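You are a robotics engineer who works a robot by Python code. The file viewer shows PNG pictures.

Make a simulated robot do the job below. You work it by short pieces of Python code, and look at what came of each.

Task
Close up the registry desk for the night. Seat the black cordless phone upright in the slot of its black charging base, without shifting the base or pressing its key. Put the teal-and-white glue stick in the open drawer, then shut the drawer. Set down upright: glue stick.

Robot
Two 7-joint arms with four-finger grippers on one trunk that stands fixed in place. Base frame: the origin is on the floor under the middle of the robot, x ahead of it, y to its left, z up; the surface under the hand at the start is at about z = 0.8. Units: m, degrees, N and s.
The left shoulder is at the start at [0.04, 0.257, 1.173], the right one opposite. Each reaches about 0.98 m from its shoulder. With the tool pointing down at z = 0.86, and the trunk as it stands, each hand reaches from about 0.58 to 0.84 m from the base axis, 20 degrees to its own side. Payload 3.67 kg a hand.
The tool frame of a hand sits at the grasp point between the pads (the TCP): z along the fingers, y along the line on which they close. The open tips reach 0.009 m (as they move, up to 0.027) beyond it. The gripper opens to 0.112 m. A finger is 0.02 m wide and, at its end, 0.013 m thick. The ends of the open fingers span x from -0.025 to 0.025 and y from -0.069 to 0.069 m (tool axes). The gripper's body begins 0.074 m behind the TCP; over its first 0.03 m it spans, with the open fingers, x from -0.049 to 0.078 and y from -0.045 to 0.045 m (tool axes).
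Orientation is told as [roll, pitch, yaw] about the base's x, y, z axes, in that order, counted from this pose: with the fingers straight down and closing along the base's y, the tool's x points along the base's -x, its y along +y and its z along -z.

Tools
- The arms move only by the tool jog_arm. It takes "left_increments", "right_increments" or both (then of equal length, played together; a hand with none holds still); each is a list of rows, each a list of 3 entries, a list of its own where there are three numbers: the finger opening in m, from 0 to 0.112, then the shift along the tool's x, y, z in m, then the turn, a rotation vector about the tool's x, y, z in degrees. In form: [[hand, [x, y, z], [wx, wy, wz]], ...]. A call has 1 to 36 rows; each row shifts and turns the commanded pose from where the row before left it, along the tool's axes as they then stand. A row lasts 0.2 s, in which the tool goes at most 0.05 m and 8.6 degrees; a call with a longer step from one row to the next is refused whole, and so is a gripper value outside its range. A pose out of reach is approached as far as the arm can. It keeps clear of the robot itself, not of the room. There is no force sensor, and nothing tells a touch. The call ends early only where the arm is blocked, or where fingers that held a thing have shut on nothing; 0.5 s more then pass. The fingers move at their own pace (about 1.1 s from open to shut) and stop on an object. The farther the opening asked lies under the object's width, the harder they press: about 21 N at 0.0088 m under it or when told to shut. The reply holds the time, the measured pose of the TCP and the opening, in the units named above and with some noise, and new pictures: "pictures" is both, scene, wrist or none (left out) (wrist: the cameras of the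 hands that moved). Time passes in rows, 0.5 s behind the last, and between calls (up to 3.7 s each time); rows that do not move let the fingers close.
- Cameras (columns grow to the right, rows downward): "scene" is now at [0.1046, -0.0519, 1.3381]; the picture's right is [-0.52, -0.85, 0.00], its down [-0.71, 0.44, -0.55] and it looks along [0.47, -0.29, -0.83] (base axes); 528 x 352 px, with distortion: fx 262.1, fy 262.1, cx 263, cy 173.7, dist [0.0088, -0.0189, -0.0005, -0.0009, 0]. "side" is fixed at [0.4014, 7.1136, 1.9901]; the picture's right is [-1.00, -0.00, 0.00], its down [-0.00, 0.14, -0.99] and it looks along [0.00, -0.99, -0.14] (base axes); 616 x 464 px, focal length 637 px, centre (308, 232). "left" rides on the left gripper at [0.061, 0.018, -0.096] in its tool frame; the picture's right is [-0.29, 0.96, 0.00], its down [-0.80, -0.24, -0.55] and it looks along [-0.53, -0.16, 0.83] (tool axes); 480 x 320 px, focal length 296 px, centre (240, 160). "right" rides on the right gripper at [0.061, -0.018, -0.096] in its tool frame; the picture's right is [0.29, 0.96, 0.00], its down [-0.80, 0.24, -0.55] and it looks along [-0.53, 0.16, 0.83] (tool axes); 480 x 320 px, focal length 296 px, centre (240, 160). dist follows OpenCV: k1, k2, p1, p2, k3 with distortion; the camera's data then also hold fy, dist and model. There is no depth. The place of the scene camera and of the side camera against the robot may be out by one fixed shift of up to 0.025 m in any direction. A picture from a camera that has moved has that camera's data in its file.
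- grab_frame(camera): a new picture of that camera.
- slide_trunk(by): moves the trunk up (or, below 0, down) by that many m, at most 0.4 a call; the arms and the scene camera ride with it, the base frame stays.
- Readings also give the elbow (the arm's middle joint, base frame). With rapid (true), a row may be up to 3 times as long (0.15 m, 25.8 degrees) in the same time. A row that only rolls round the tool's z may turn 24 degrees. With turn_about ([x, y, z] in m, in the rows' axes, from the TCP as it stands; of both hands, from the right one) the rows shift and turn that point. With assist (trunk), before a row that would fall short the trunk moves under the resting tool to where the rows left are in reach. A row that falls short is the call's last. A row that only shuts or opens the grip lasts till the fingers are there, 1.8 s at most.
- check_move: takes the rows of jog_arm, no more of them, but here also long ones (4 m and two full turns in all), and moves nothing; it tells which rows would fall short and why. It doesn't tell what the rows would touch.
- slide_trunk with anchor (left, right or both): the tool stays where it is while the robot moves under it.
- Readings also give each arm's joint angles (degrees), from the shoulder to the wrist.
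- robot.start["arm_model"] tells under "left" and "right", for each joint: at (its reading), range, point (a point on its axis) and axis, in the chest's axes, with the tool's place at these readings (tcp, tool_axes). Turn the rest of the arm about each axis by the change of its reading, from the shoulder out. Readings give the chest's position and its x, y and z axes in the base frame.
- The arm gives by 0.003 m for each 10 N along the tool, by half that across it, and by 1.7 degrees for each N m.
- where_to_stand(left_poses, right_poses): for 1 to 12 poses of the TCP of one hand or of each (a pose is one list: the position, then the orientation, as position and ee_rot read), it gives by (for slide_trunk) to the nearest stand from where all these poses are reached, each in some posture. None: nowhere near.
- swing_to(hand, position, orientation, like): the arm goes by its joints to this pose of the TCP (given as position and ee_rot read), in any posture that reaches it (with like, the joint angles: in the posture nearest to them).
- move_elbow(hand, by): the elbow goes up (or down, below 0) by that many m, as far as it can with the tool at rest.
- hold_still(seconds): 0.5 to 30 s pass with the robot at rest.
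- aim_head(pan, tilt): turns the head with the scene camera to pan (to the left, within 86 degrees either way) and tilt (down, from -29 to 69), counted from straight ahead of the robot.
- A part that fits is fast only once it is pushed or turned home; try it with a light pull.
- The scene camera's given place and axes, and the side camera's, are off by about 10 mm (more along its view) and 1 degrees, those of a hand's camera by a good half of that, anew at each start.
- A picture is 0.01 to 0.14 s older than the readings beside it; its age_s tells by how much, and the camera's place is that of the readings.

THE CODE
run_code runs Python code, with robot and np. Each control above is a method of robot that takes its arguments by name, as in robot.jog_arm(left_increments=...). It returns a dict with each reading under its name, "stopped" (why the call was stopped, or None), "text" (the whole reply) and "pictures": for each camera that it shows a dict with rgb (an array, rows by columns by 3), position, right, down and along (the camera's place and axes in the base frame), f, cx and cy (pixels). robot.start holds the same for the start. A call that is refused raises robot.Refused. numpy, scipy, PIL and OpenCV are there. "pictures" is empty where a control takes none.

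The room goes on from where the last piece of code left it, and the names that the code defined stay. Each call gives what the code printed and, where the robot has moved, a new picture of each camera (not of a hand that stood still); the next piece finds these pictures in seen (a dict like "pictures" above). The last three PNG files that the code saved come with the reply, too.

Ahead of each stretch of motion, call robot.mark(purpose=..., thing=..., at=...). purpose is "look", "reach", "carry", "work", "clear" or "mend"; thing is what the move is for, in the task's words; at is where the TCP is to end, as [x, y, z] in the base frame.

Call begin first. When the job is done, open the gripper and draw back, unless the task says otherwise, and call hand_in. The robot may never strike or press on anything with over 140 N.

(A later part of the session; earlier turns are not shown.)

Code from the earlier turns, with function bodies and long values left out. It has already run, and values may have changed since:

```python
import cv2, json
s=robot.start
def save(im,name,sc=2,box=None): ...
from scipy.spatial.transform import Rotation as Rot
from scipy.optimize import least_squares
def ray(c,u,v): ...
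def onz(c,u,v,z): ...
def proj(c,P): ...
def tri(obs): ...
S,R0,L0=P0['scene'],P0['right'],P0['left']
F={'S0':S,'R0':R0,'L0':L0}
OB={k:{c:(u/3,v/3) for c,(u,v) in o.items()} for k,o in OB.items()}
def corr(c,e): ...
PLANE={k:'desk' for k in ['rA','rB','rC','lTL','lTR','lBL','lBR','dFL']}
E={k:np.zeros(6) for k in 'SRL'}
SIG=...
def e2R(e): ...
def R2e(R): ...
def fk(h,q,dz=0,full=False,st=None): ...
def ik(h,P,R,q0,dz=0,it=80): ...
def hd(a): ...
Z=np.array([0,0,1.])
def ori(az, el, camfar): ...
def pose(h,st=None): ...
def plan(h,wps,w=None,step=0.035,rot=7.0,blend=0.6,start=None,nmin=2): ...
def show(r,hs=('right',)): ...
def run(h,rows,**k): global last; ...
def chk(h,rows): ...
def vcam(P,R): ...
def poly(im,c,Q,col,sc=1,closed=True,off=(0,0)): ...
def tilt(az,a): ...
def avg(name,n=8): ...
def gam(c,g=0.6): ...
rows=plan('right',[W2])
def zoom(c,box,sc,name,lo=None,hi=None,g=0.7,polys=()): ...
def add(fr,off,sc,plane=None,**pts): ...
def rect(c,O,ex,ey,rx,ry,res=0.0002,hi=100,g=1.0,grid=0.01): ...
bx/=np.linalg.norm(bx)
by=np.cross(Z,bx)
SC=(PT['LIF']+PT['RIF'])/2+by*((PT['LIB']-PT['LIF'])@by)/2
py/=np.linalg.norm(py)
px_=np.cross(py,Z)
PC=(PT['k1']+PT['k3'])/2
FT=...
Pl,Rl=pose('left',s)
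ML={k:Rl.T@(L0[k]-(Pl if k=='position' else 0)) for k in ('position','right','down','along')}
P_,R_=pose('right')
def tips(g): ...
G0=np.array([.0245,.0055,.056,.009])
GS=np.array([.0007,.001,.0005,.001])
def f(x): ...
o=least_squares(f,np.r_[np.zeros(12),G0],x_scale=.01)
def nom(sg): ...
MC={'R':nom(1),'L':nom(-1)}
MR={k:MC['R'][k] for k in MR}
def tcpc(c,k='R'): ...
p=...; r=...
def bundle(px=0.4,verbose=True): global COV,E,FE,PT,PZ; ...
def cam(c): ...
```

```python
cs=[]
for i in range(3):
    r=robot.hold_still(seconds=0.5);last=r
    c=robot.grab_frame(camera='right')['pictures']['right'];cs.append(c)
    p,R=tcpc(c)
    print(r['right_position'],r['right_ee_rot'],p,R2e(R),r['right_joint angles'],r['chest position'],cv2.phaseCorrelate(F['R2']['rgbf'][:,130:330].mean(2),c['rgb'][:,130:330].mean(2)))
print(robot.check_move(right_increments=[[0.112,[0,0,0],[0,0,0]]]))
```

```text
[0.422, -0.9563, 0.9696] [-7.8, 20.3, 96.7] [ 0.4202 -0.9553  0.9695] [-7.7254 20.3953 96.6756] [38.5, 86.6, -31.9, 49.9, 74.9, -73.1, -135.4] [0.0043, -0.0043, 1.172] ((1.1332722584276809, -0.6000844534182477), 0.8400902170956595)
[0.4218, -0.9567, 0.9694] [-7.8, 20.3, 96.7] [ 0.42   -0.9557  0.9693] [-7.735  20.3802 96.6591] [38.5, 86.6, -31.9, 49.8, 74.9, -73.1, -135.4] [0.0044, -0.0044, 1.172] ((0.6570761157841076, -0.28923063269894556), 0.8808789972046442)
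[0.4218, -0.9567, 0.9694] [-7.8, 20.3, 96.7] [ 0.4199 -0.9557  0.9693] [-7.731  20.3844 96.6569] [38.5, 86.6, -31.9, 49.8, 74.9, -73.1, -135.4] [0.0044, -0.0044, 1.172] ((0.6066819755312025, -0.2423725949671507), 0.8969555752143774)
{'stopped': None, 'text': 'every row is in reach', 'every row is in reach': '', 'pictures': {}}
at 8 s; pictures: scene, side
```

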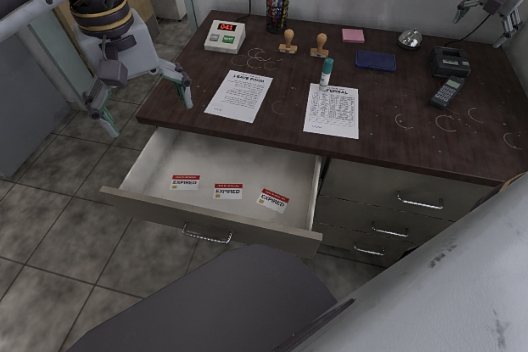

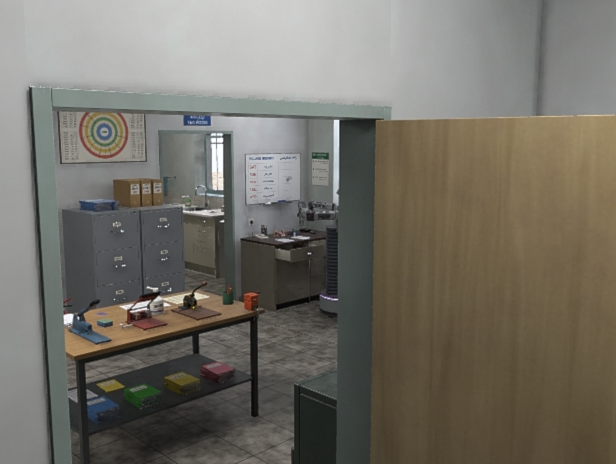

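```python
def frames():
    global bx,by,SC,py,px_,PC,paz,baz
    bx=(PT['bdBR']+PT['bdFR']+2*PT['ROF']-PT['bdBL']-PT['bdFL']-2*PT['LOF']);bx[2]=0;bx/=np.linalg.norm(bx);by=np.cross(Z,bx)
    SC=(PT['LIF']+PT['RIF'])/2+by*((PT['LIB']-PT['LIF'])@by)/2
    py=(PT['pTL']+PT['pTR']-PT['kh']-PT['ks']);py[2]=0;py/=np.linalg.norm(py);px_=np.cross(py,Z)
    PC=(PT['k1']+PT['k3'])/2;paz=np.degrees(np.arctan2(py[1],py[0]));baz=np.degrees(np.arctan2(by[1],by[0]))
    print('slot',SC,baz,'phone',PC,paz)
frames()
def cpose(h='right'): return tcpc(robot.grab_frame(camera=h)['pictures'][h],h[0].upper())
G=PC+py*0.018;G[2]=0.831
RG=ori(paz,0,1)
chk('right',plan('right',[(G+Z*.05,RG),(G,RG)],w=0.068,start=cpose()))
rows=plan('right',[(G+Z*.075+py*.012,tilt(paz,3)@RG),(G+Z*.045,RG)],w=0.068,step=.025,rot=5,start=cpose())
robot.mark(purpose='reach',thing='black cordless phone',at=G.tolist())
run('right',rows)
F['R3']=avg('right',4);p,R=tcpc(F['R3']);print(p,R2e(R),G,R2e(RG))
save(gam(F['R3']),'a.png',3)
```

```text
slot [ 0.4773 -1.0136  0.847 ] -44.84607667991903 phone [ 0.3756 -0.887   0.8271] -74.87467876809555
7 every row is in reach
t 10.4 stopped None
right [0.3796, -0.905, 0.8767] [0.0, 0.2, 105.0] 0.0681 [37.5, 79.3, -31.2, 39.5, 79.4, -87.2, -149.3] [0.1119, -0.6, 1.124]
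chest [0.0044, -0.0044, 1.172]
[ 0.3799 -0.9044  0.8755] [ -0.0425   0.1044 105.1239] [ 0.3803 -0.9044  0.831 ] [  0.       0.     105.1253]
at 10 s; pictures: scene, right, side, a.png
```

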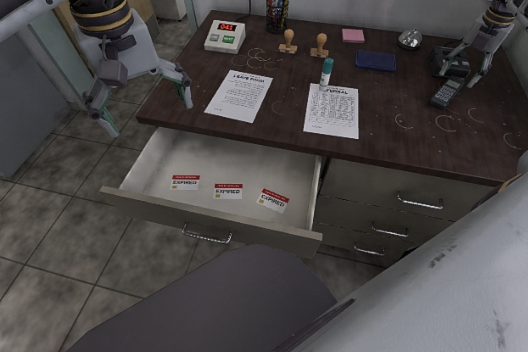

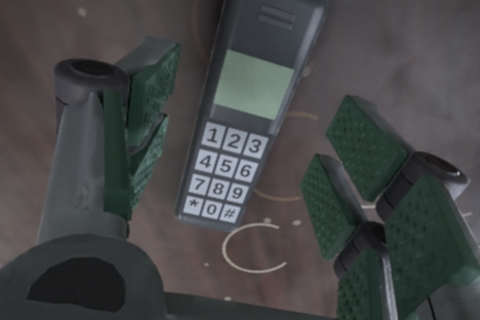

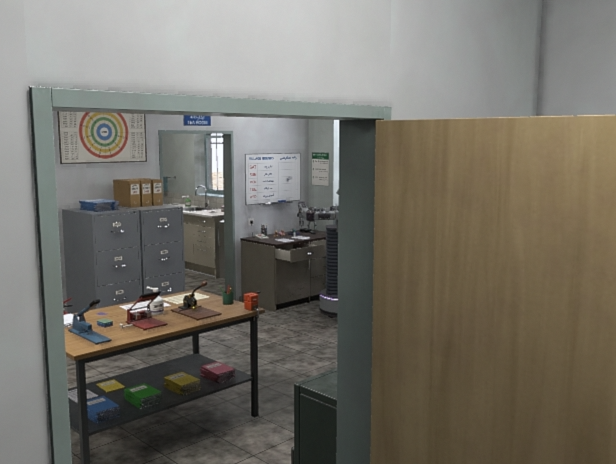

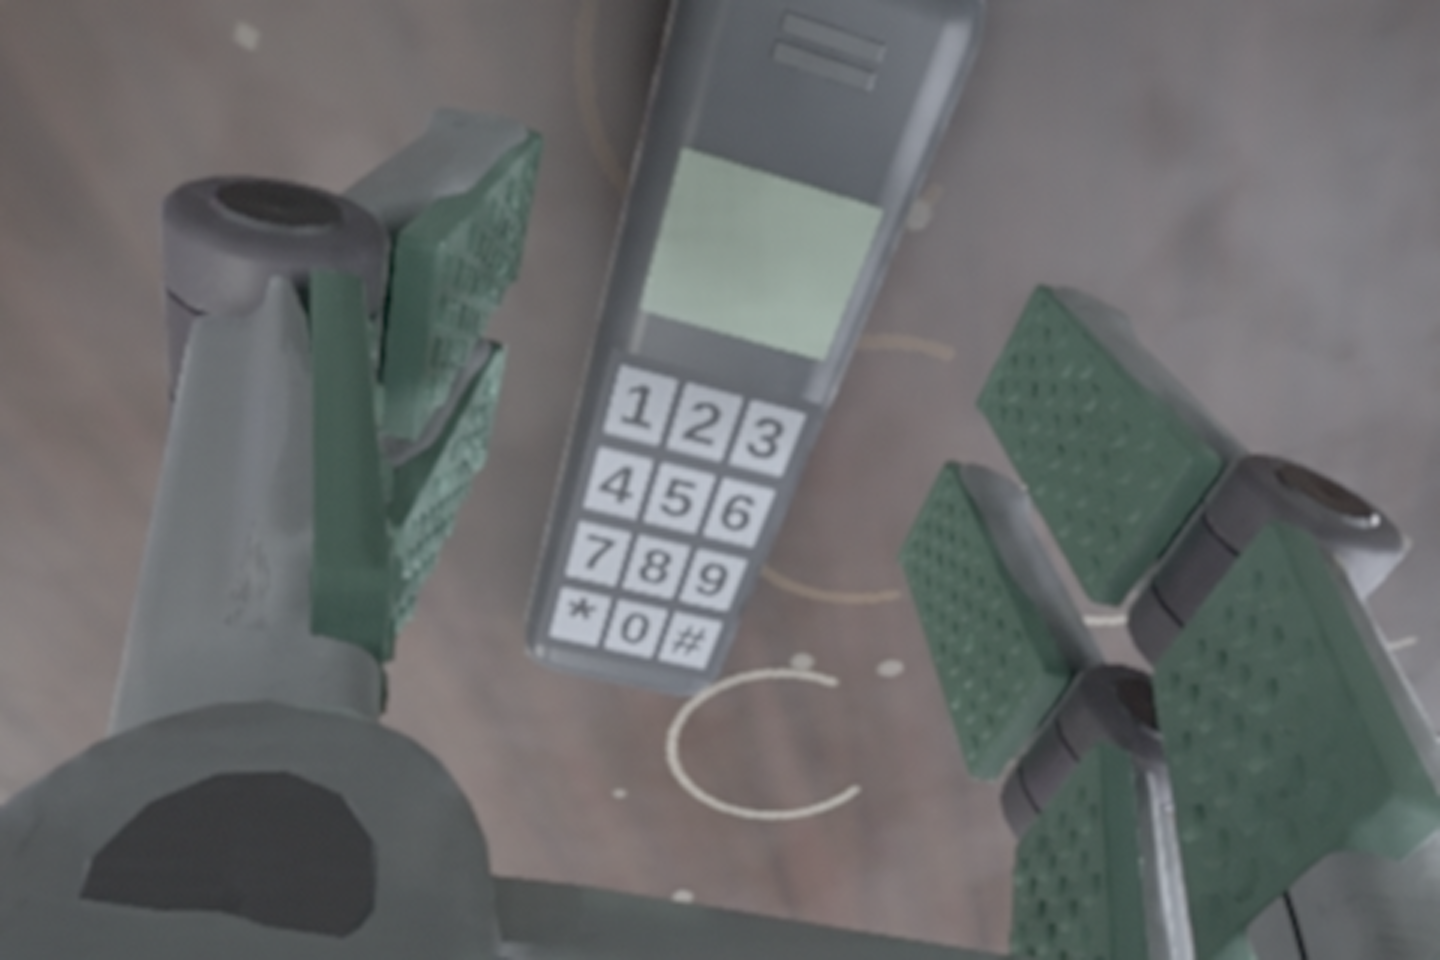

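```python
add('R3',(0,0),3,pTL=(683,148),pTR=(882,211),pBR=(823,362),pBL=(643,309),k1=(621,364),k3=(806,411),kh=(705,671),ks=(548,637),d1=(246,36),d3=(918,214),re=(955,353),d9=(890,668))
for k in ['pTL','pTR','kh','ks','d1','d9']: print(k,proj(cam('R3'),PT[k])[0]-OB[k]['R3'])
bundle(verbose=['LIF','RIF','k1','k3','gtop']);frames()
mc=corr(MC['R'],E['R'])
for uv,x in (((542,131),.025),((1043,284),.025),((976,404),.005),((950,462),-.005),((898,554),-.025),((504,343),-.005)):
    o,d=ray(mc,uv[0]/3,uv[1]/3);print(o+d*(x-o[0])/d[0])
save(np.hstack([rect(cam(c),PC,px_,py,(-.05,.05),(-.1,.09),hi=150) for c in ('R1','R2','R3')]),'b.png',1)
```

```text
pTL [-1.8792  3.0029]
pTR [-1.2358  3.0849]
kh [-1.356   2.1873]
ks [-1.1836  2.6166]
d1 [-1.5605  2.6786]
d9 [-0.8394  1.9292]
cost 51.311133253407355 {'bdisp': 0.8446, 'desk': 0.7977, 'face': 0.8239, 'floor': 0.6366, 'pink': 0.8054} [0.0011 0.0009 0.0009 0.0016 0.0014] [0.025  0.0052 0.0571 0.0093]
S [ 0.0088 -0.0087  0.0158] [0.5966 0.0332 0.0102] [0.0026 0.0024 0.0017] [0.1595 0.1484 0.0831]
R [-0.0055  0.0037  0.0038] [0.7167 0.5058 0.2116] [0.0003 0.0005 0.0006] [0.0904 0.1082 0.0766]
L [0.0025 0.0001 0.0028] [0.4461 0.0693 0.3126] [0.0005 0.0006 0.0007] [0.1514 0.1867 0.1048]
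gtop [ 0.5934 -0.5847  0.8931] [0.0014 0.0007 0.002 ] {'S0': [0.3, 0.4], 'R0': [0.0, 0.2]}
LIF [ 0.4858 -0.9848  0.8446] [0.0005 0.0005 0.0012] {'R2': [-0.0, -0.0]}
LOF [ 0.5013 -0.9684  0.8442] [0.0005 0.0005 0.0012] {'R2': [0.1, 0.5], 'R1': [-1.3, -0.2]}
RIF [ 0.4475 -1.023   0.8446] [0.0004 0.0006 0.0012] {'R2': [-0.0, -0.0]}
k1 [ 0.3926 -0.8832  0.8239] [0.0003 0.0004 0.0009] {'R1': [0.2, -0.3], 'R2': [-0.1, -0.2], 'R3': [-0.2, 0.1]}
k3 [ 0.3582 -0.8927  0.8236] [0.0004 0.0004 0.0009] {'R1': [-0.2, -0.2], 'R2': [-0.5, -0.1], 'R3': [0.2, 0.3]}
slot [ 0.4776 -1.0148  0.8446] -44.75120971234888 phone [ 0.3754 -0.8879  0.8238] -74.8151881297144
[ 0.025  -0.0355  0.0253]
[0.025  0.0361 0.0254]
[0.005  0.0352 0.0249]
[-0.005   0.0351  0.0236]
[-0.025   0.035   0.0249]
[-0.005  -0.0352  0.024 ]
at 10 s; pictures: b.png
```

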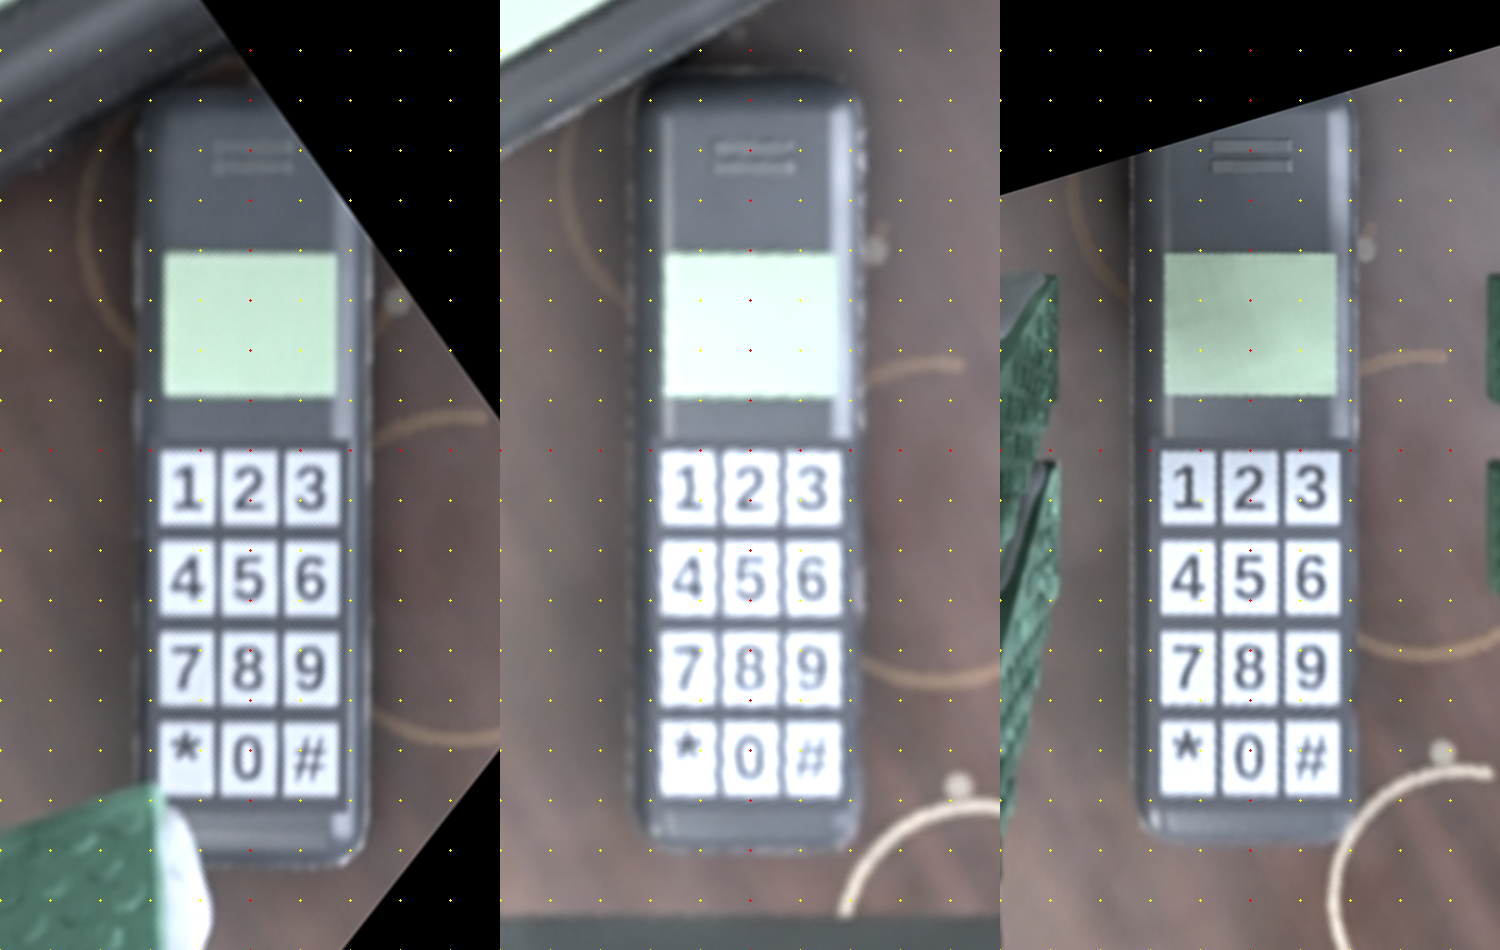

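```python
G=PC+py*0.018;G[2]=0.830;RG=ori(paz,0,1)
rows=plan('right',[(G,RG)],w=0.068,step=.015,start=cpose())+[[0.068,[0,0,0],[0,0,0]],[0.034,[0,0,0],[0,0,0]]]
run('right',rows)
F['R4']=avg('right',4);p,R=tcpc(F['R4']);print(p,R2e(R),G,R2e(RG))
save(gam(F['R4']),'a.png',3)
```

```text
t 12.4 stopped None
right [0.3799, -0.9053, 0.8312] [0.0, 0.0, 105.1] 0.048 [37.2, 75.2, -31.4, 34.4, 78.0, -83.7, -151.7] [0.1238, -0.5893, 1.1075]
chest [0.0045, -0.0045, 1.172]
[ 0.3799 -0.9044  0.8291] [ -0.0606  -0.0676 105.1072] [ 0.3801 -0.9053  0.83  ] [  0.       0.     105.1848]
at 12 s; pictures: scene, right, side, a.png
```

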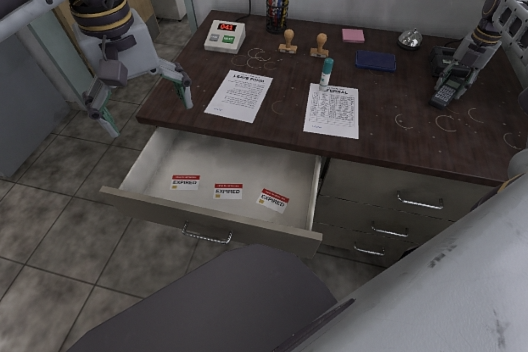

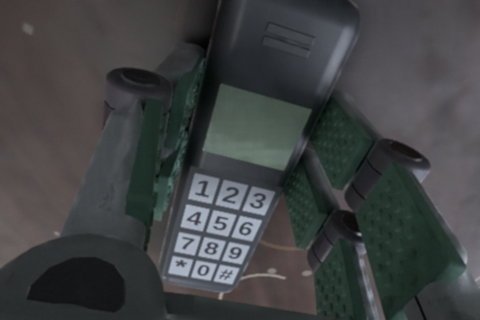

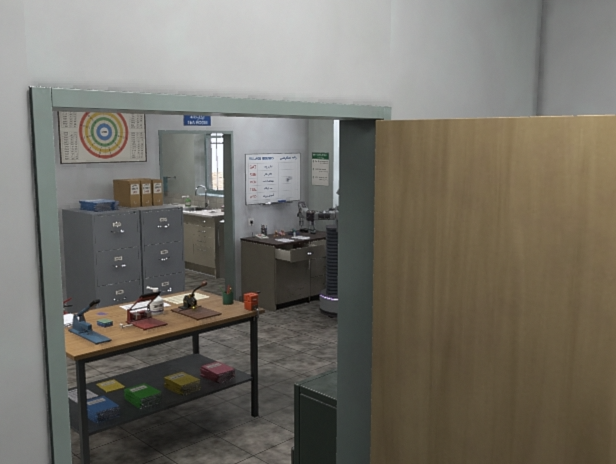

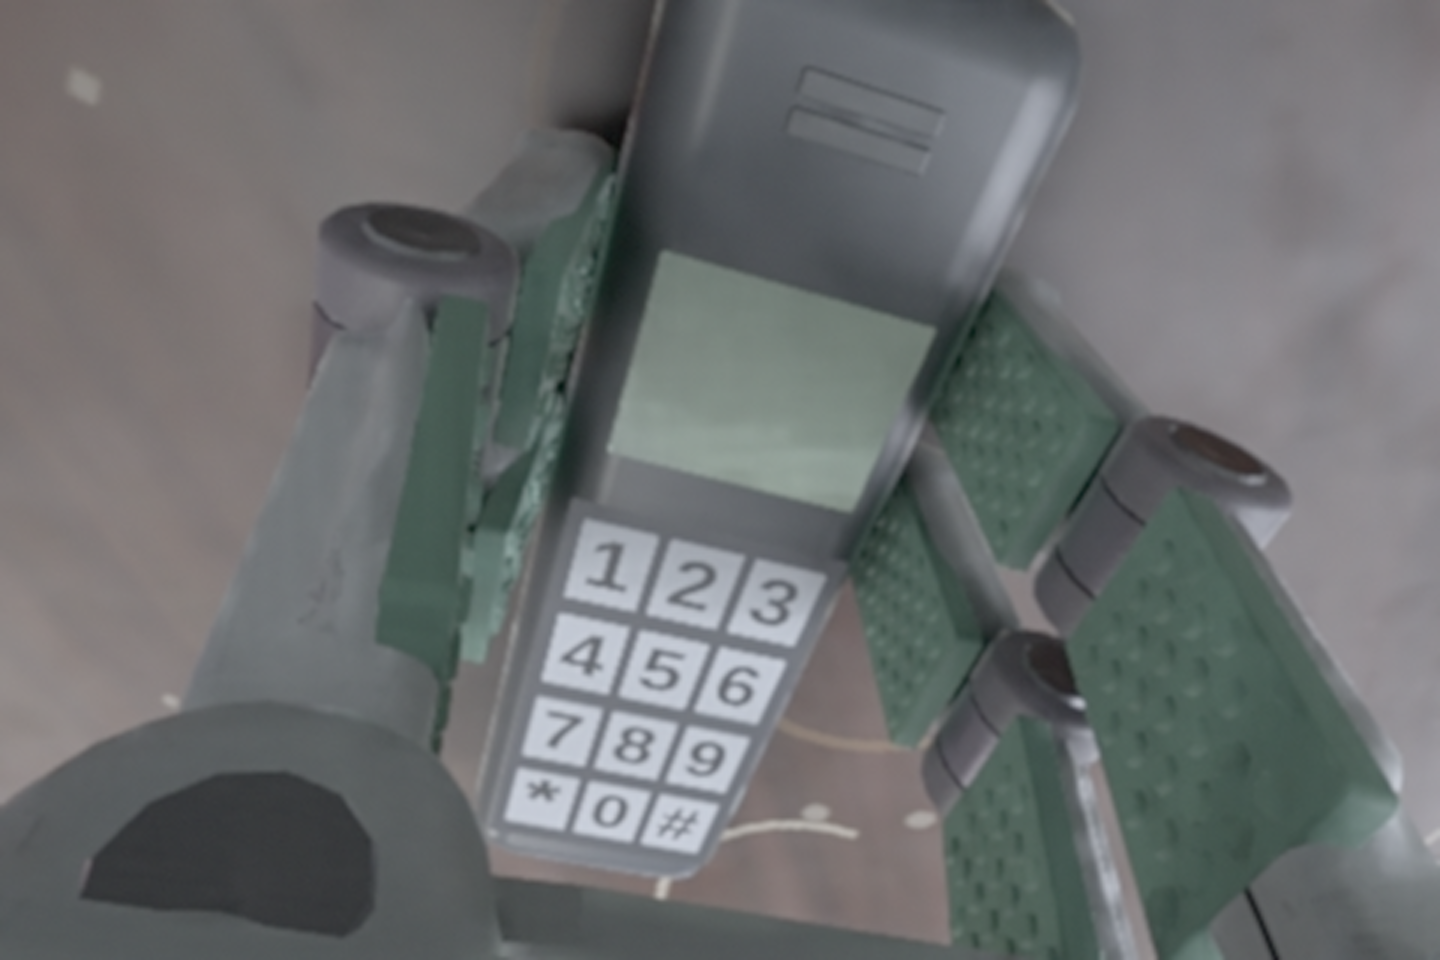

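```python
Rp=np.stack([px_,py,Z],1)
PN=['pTL','pTR','pBR','pBL','k1','k3','kh','ks']
PM=np.array([Rp.T@(PT[k]-PC) for k in PN]);print(PM)
def pnp(uv):
    mc=corr(MC['R'],E['R']);R0_=RG.T@Rp;t0=RG.T@(PC-G)
    o=least_squares(lambda x:(proj(mc,PM@(Rot.from_rotvec(x[3:]).as_matrix()@R0_).T+t0+x[:3])-uv).ravel(),np.zeros(6),x_scale=.01)
    print('in-hand offset',o.x[:3],np.degrees(o.x[3:]),np.abs(o.fun).max())
    return t0+o.x[:3],Rot.from_rotvec(o.x[3:]).as_matrix()@R0_
uv4=np.array([(662,250),(936,329),(848,514),(608,451),(584,518),(825,575),(696,855),(503,819)])/3
th,Rh=pnp(uv4)
p,R=cpose()
print('by pose',R.T@(PC-p),th)
print(proj(cam('R4'),PT['d1'])*3,proj(cam('R4'),PT['d9'])*3)
BOT=np.array([0,-.082,-.0134])
bh=R.T@(PC+Rp@BOT-p);print(bh,th+Rh@BOT)
bh[1]=0
RI=ori(baz,90,1)
def tgt(hh): return SC+Z*hh-RI@bh
wps=[(G+Z*.05-py*.004,ori(paz,3,1),.02),(np.array([.41,-.94,.965]),ori(-60,50,1)),(tgt(.035),RI),(tgt(.014),RI,.015)]
rows=plan('right',wps,start=(p,R),rot=6);chk('right',rows+plan('right',[(tgt(-.035),RI)],start=(tgt(.014),RI)))
q=last['right_joint angles']
for w,d,rv in rows:
    p=p+R@d;R=R@Rot.from_rotvec(rv,degrees=True).as_matrix();q,e=ik('right',p,R,q)
    print(np.array([bx,by,Z])@(p+R@bh-SC),np.round(q))
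```

```text
[[-0.017   0.0393  0.0002]
 [ 0.0171  0.0391  0.    ]
 [ 0.0172  0.0107  0.0002]
 [-0.0167  0.0111  0.    ]
 [-0.0178 -0.0001  0.0002]
 [ 0.0178  0.0001 -0.0002]
 [ 0.018  -0.0691  0.0003]
 [-0.018  -0.0689  0.0004]]
in-hand offset [-0.0001 -0.0006 -0.001 ] [-0.4192  0.4252 -0.0953] 0.8282896731294045
by pose [-0.017   0.0001  0.0053] [-0.0181 -0.0006  0.0052]
[[87.443  79.6458]] [[924.1975 816.4996]]
[-0.099   0.0002  0.0188] [-0.1    -0.0004  0.0192]
24 every row is in reach
[-0.0594 -0.233  -0.0305] [  39.   74.  -32.   33.   76.  -84. -152.]
[-0.0597 -0.2335 -0.0159] [  36.   77.  -31.   38.   79.  -84. -150.]
[-0.0598 -0.2339  0.0016] [  32.   81.  -30.   43.   82.  -83. -147.]
[-0.0579 -0.2307  0.0111] [  26.   85.  -30.   49.   86.  -79. -145.]
[-0.0535 -0.2232  0.0126] [  19.   92.  -33.   56.   93.  -70. -142.]
[-0.0487 -0.2143  0.0139] [  16.   98.  -37.   62.   97.  -61. -140.]
[-0.0436 -0.2045  0.0157] [  15.  103.  -41.   67.   97.  -53. -137.]
[-0.0384 -0.1937  0.018 ] [  15.  106.  -45.   71.   94.  -46. -133.]
[-0.0329 -0.1821  0.021 ] [  14.  109.  -47.   75.   90.  -39. -128.]
[-0.0274 -0.1697  0.0247] [  13.  111.  -49.   78.   83.  -33. -121.]
[-0.0219 -0.1563  0.0291] [  12.  113.  -50.   81.   72.  -28. -110.]
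[-0.0171 -0.1399  0.0308] [ 13. 113. -52.  82.  57. -24. -98.]
[-0.0136 -0.1199  0.0292] [ 18. 111. -56.  82.  40. -23. -86.]
[-0.0104 -0.0991  0.028 ] [ 26. 108. -62.  81.  23. -22. -75.]
[-0.0075 -0.0779  0.0277] [ 36. 105. -69.  79.   5. -22. -63.]
[-0.005  -0.0566  0.0284] [ 44. 103. -77.  76. -13. -23. -50.]
[-0.0028 -0.035   0.0301] [ 49. 100. -83.  72. -31. -25. -35.]
[-0.001  -0.0139  0.0324] [ 52.  97. -87.  67. -46. -28. -21.]
[-0.0001 -0.0014  0.0281] [ 51.  94. -88.  63. -53. -31. -13.]
[0.     0.     0.0172] [ 51.  93. -89.  61. -55. -33. -11.]
[0.    0.    0.014] [ 51.  92. -89.  61. -55. -33. -11.]
at 12 s; pictures: scene, side
```

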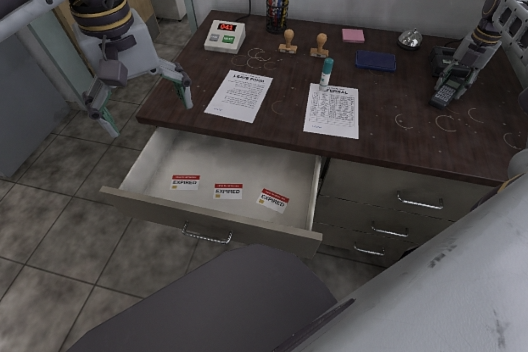

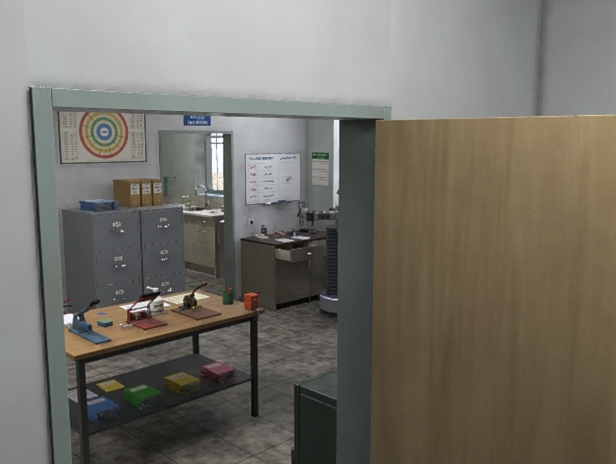

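```python
wps[-1]=(tgt(.010),RI,.015)
rows=plan('right',wps,start=cpose(),rot=6)
robot.mark(purpose='carry',thing='black cordless phone',at=tgt(-.03).tolist())
run('right',rows)
F['R5']=avg('right',4);F['S5']=avg('scene',4);p,R=tcpc(F['R5'])
Rb=np.stack([bx,by,Z],1)
print(Rb.T@(p+R@bh-SC),np.degrees(Rb.T@Rot.from_matrix(R@RI.T).as_rotvec()))
def bp(x,y,z=0): return SC+bx*x+by*y+Z*z
hw=(PT['RIF']-PT['LIF'])@bx/2;hdp=(PT['LIB']-PT['LIF'])@by/2;print(hw,hdp)
BP=[([bp(sg*hw,-hdp),bp(sg*hw,hdp),bp(sg*.0508,hdp),bp(sg*.0508,-hdp)],(255,255,0)) for sg in (-1,1)]
save(gam(F['R5']),'a.png',3)
zoom(cam('R5'),(120,200,330,320),7,'b.png',hi=110,polys=BP)
zoom(cam('S5'),(400,0,510,100),9,'c.png',hi=130,polys=BP)
```

```text
t 18.1 stopped None
right [0.4659, -1.0025, 0.9556] [-65.0, 89.6, 70.7] 0.048 [53.0, 93.2, -91.6, 62.1, -55.3, -33.1, -10.1] [0.0478, -0.6084, 1.163]
chest [0.0044, -0.0046, 1.1717]
[-0.002   0.0005  0.0096] [-0.2592  0.3055  0.3617]
0.02705351959494465 0.015473137050873824
at 18 s; pictures: scene, right, side, a.png, b.png, c.png
```

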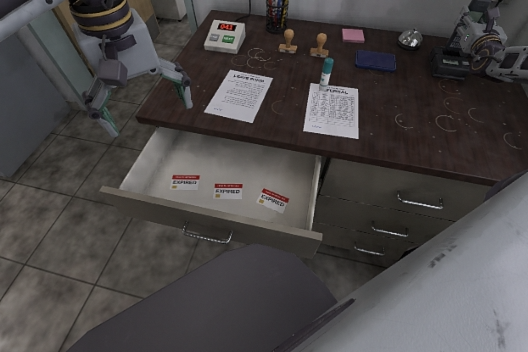

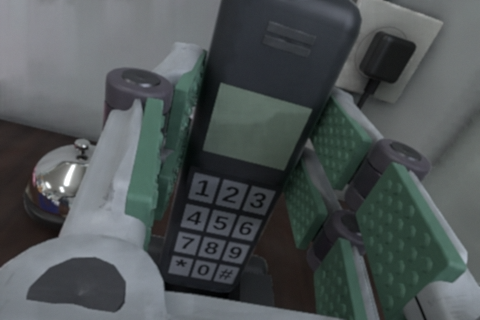

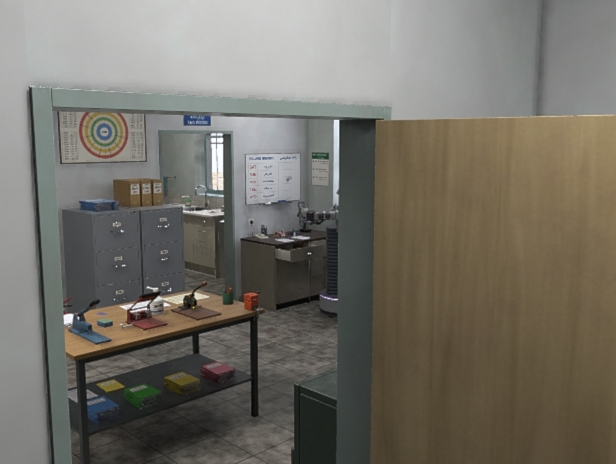

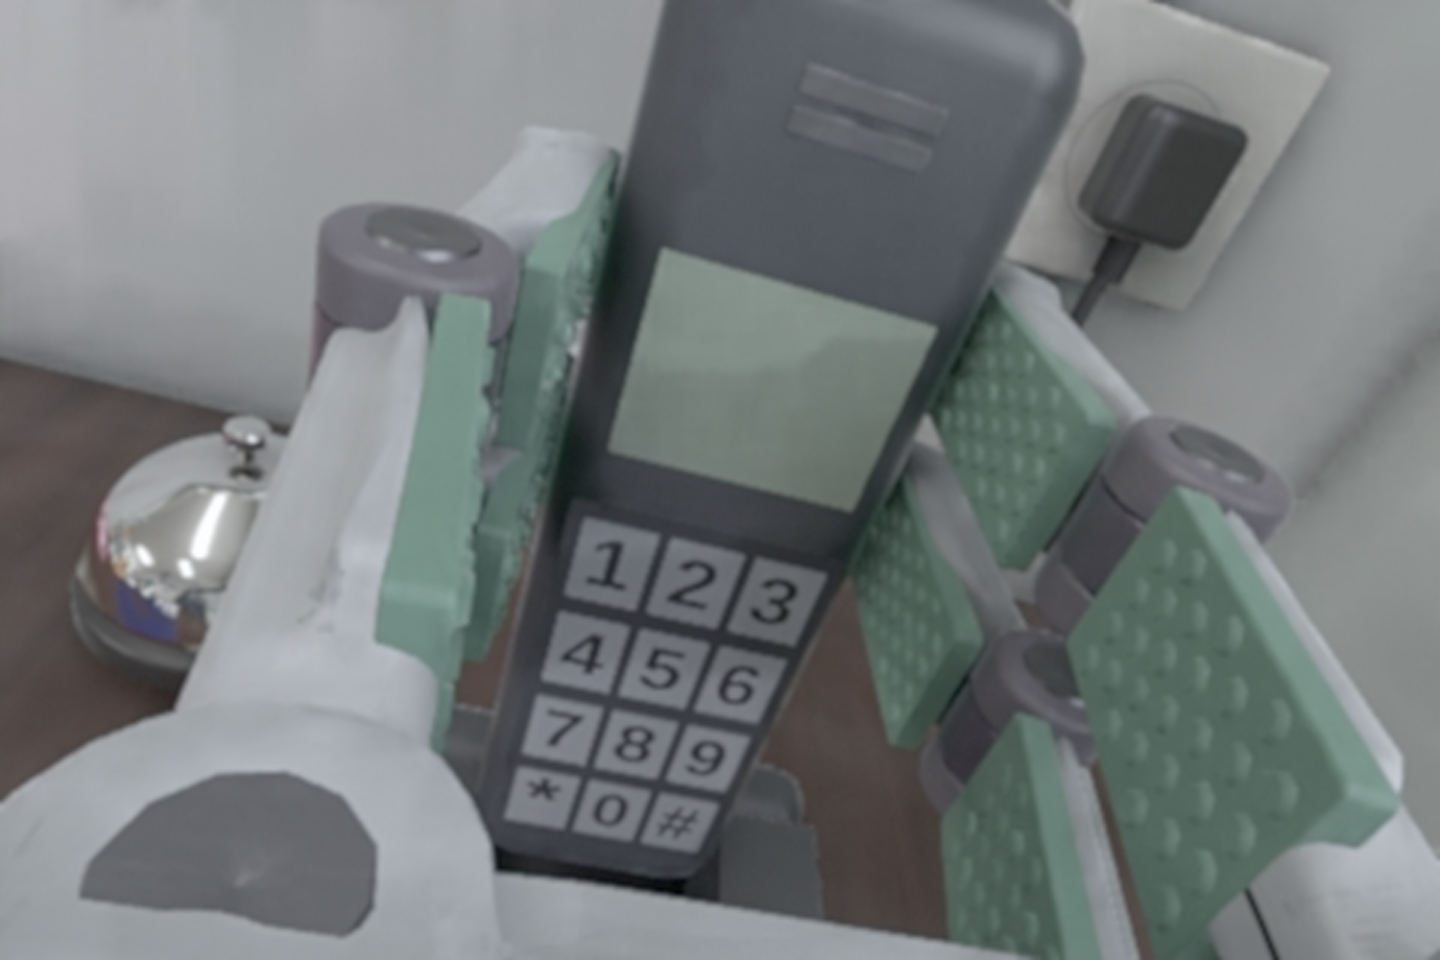

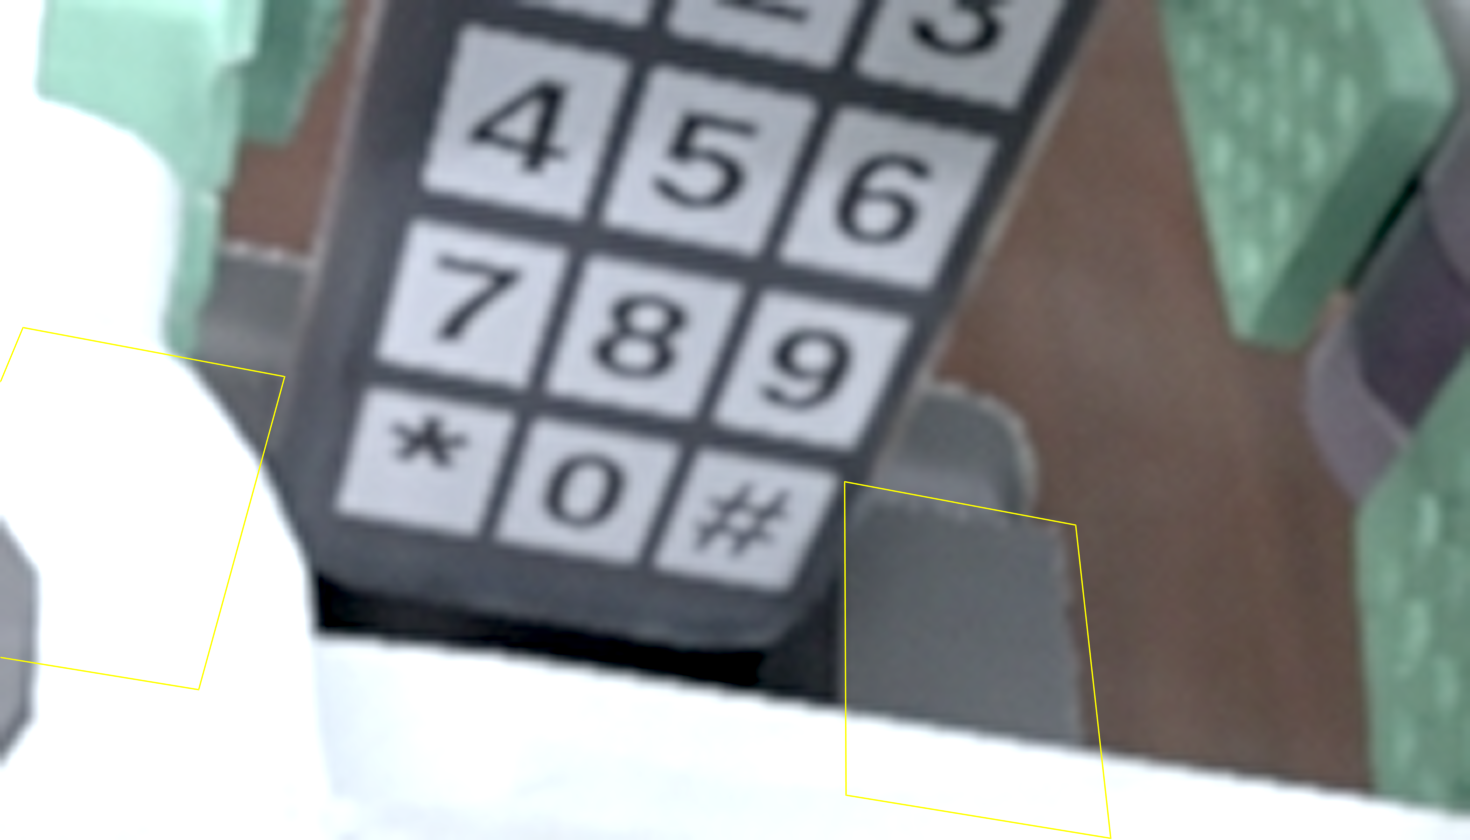

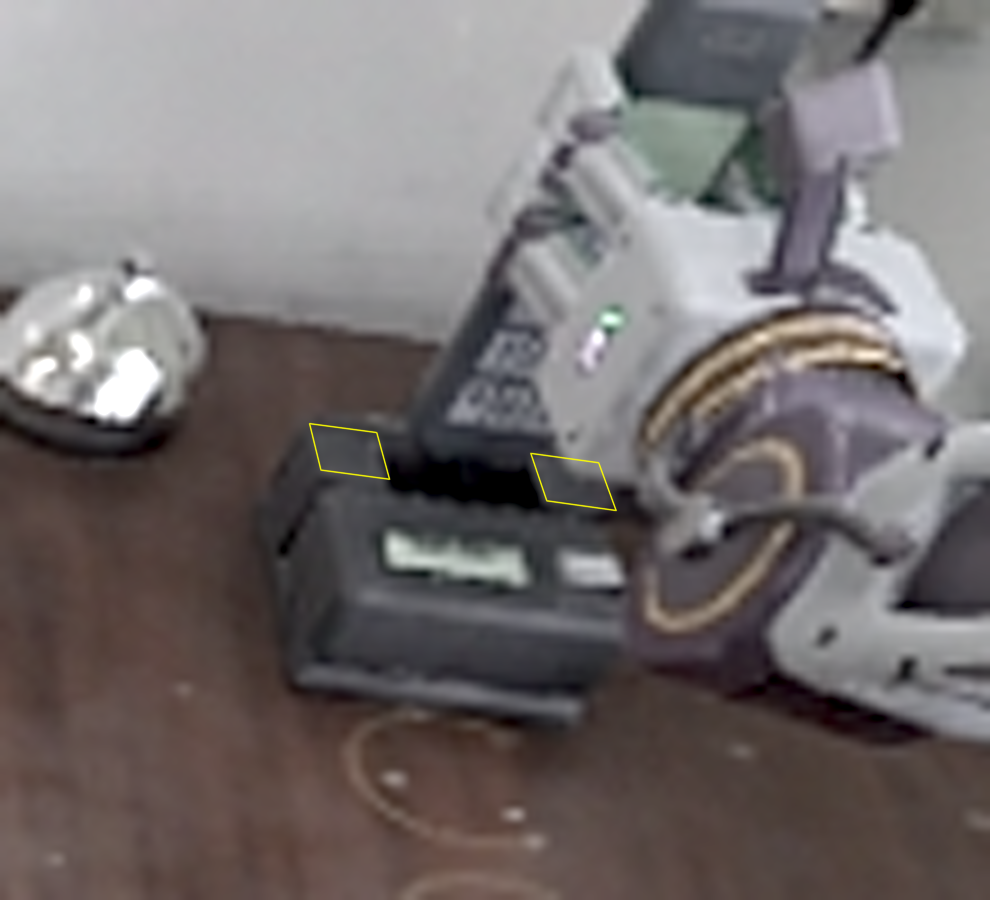

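```python
def onpl(c,u,v,P,n):
    o,d=ray(c,u,v);return o+d*((P-o)@n)/(d@n)
c=cam('R5')
for uv in ((1060,532),(1085,740),(838,690),(838,590)): print(Rb.T@(onz(c,120+uv[0]/7,200+uv[1]/7,SC[2])-SC))
print('wall bottom',Rb.T@(onpl(c,120+760/7,200+680/7,bp(hw-.0006,0),bx)-SC))
print('R2 wall bottom',Rb.T@(onpl(cam('R2'),130+385/7,270/7,bp(-hw,0),bx)-SC))
# front face seam
for c,uv in (('R1',(170+935/8,560/8)),('R1',(170+965/8,560/8)),('S5',(400+430/9,680/9)),('S5',(400+430/9,705/9))): print(c,Rb.T@(onpl(cam(c),*uv,bp(0,-.085),by)-SC))
zoom(cam('R5'),(200,270,280,310),16,'a.png',lo=0,hi=50)
zoom(cam('R2'),(150,0,280,70),10,'b.png',lo=10,hi=60)
save(np.vstack([rect(cam(c),bp(0,-.085),bx,Z,(-.06,.06),(-.06,.01),hi=90) for c in ('R1','S5')]),'c.png',1)
```

```text
[0.049  0.0143 0.    ]
[ 0.0494 -0.0069  0.    ]
[ 0.0264 -0.0061  0.    ]
[0.0264 0.0037 0.    ]
wall bottom [ 0.0265  0.0119 -0.0284]
R2 wall bottom [-0.0271  0.0036 -0.0329]
R1 [-0.0456 -0.085  -0.0258]
R1 [-0.0459 -0.085  -0.0377]
S5 [-0.0065 -0.085  -0.0318]
S5 [-0.0014 -0.085  -0.0413]
at 18 s; pictures: a.png, b.png, c.png
```

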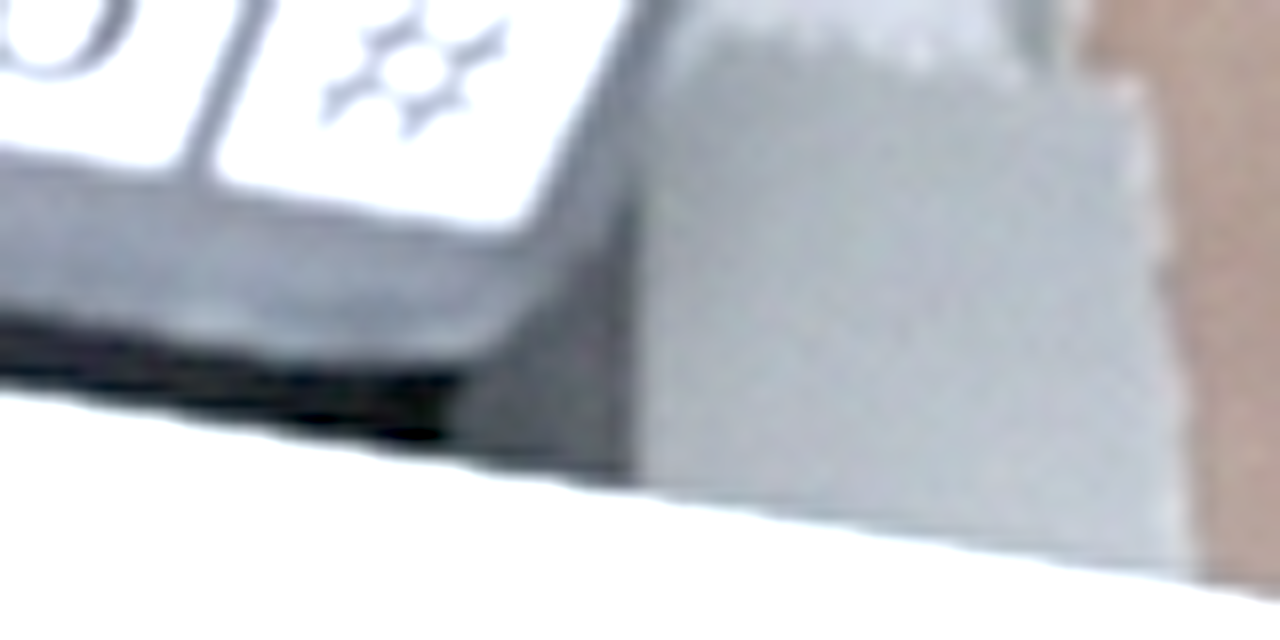

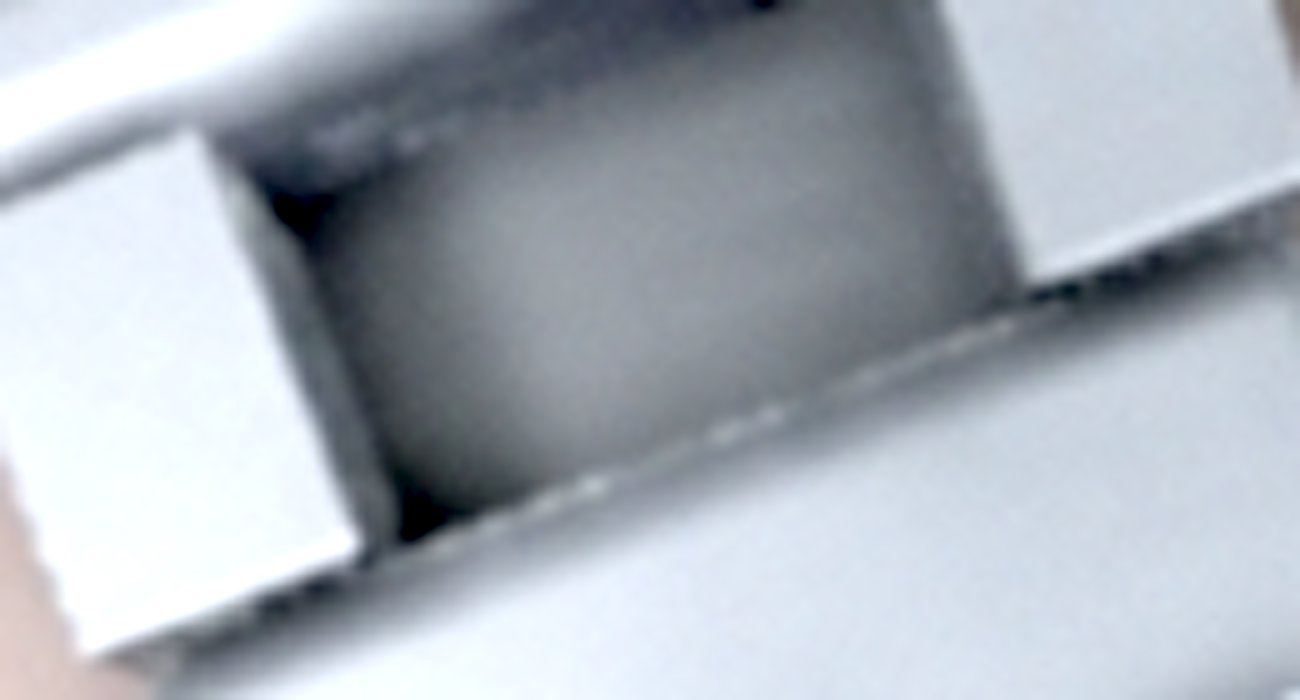

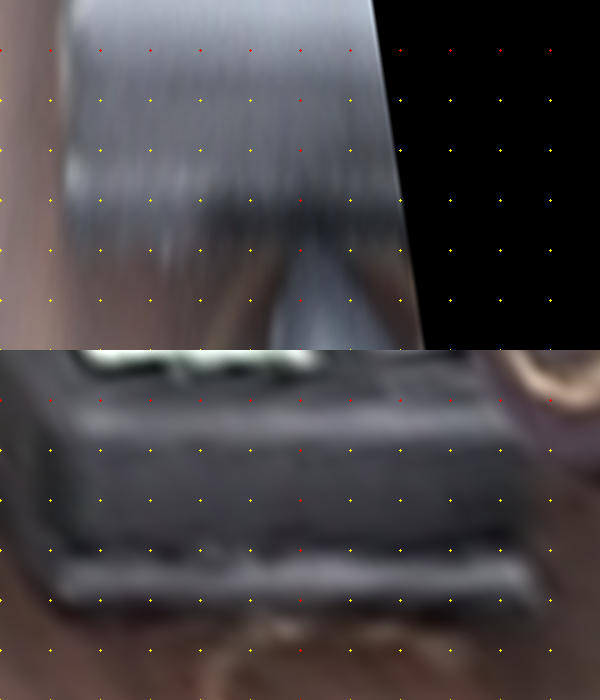

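```python
off=bx*-.0007+by*-.001
def rep():
    p,R=cpose();e=Rb.T@(p+R@bh-SC-off);print('bottom',e,np.degrees(Rb.T@Rot.from_matrix(R@RI.T).as_rotvec()));return e
run('right',plan('right',[(tgt(.003)+off,RI)],start=cpose(),step=.008))
e=rep()
if np.abs(e[:2]).max()<0.0013:
    run('right',plan('right',[(tgt(-.026)+off,RI)],start=cpose(),step=.007));rep()
F['R6']=avg('right',4);F['S6']=avg('scene',4)
save(gam(F['R6']),'a.png',3)
zoom(cam('R6'),(120,200,330,320),7,'b.png',hi=110,polys=BP)
zoom(cam('S6'),(400,0,510,100),9,'c.png',hi=130,polys=BP)
```

```text
t 19.0 stopped None
right [0.4635, -1.0021, 0.949] [170.9, 89.8, -53.9] 0.048 [52.3, 92.6, -92.1, 61.7, -54.6, -34.5, -10.3] [0.0529, -0.6102, 1.162]
chest [0.0043, -0.0046, 1.1717]
bottom [ 0.0007 -0.0011  0.0036] [ 0.2022 -0.0061 -0.1023]
t 20.5 stopped None
right [0.4658, -1.0033, 0.9197] [161.2, 89.8, -63.6] 0.048 [50.1, 88.7, -93.4, 57.3, -55.7, -36.6, -6.5] [0.0705, -0.6075, 1.1461]
chest [0.0044, -0.0046, 1.1717]
bottom [-0.0001  0.0024 -0.0262] [ 0.1361 -0.0597 -0.0383]
at 21 s; pictures: scene, right, side, a.png, b.png, c.png
```

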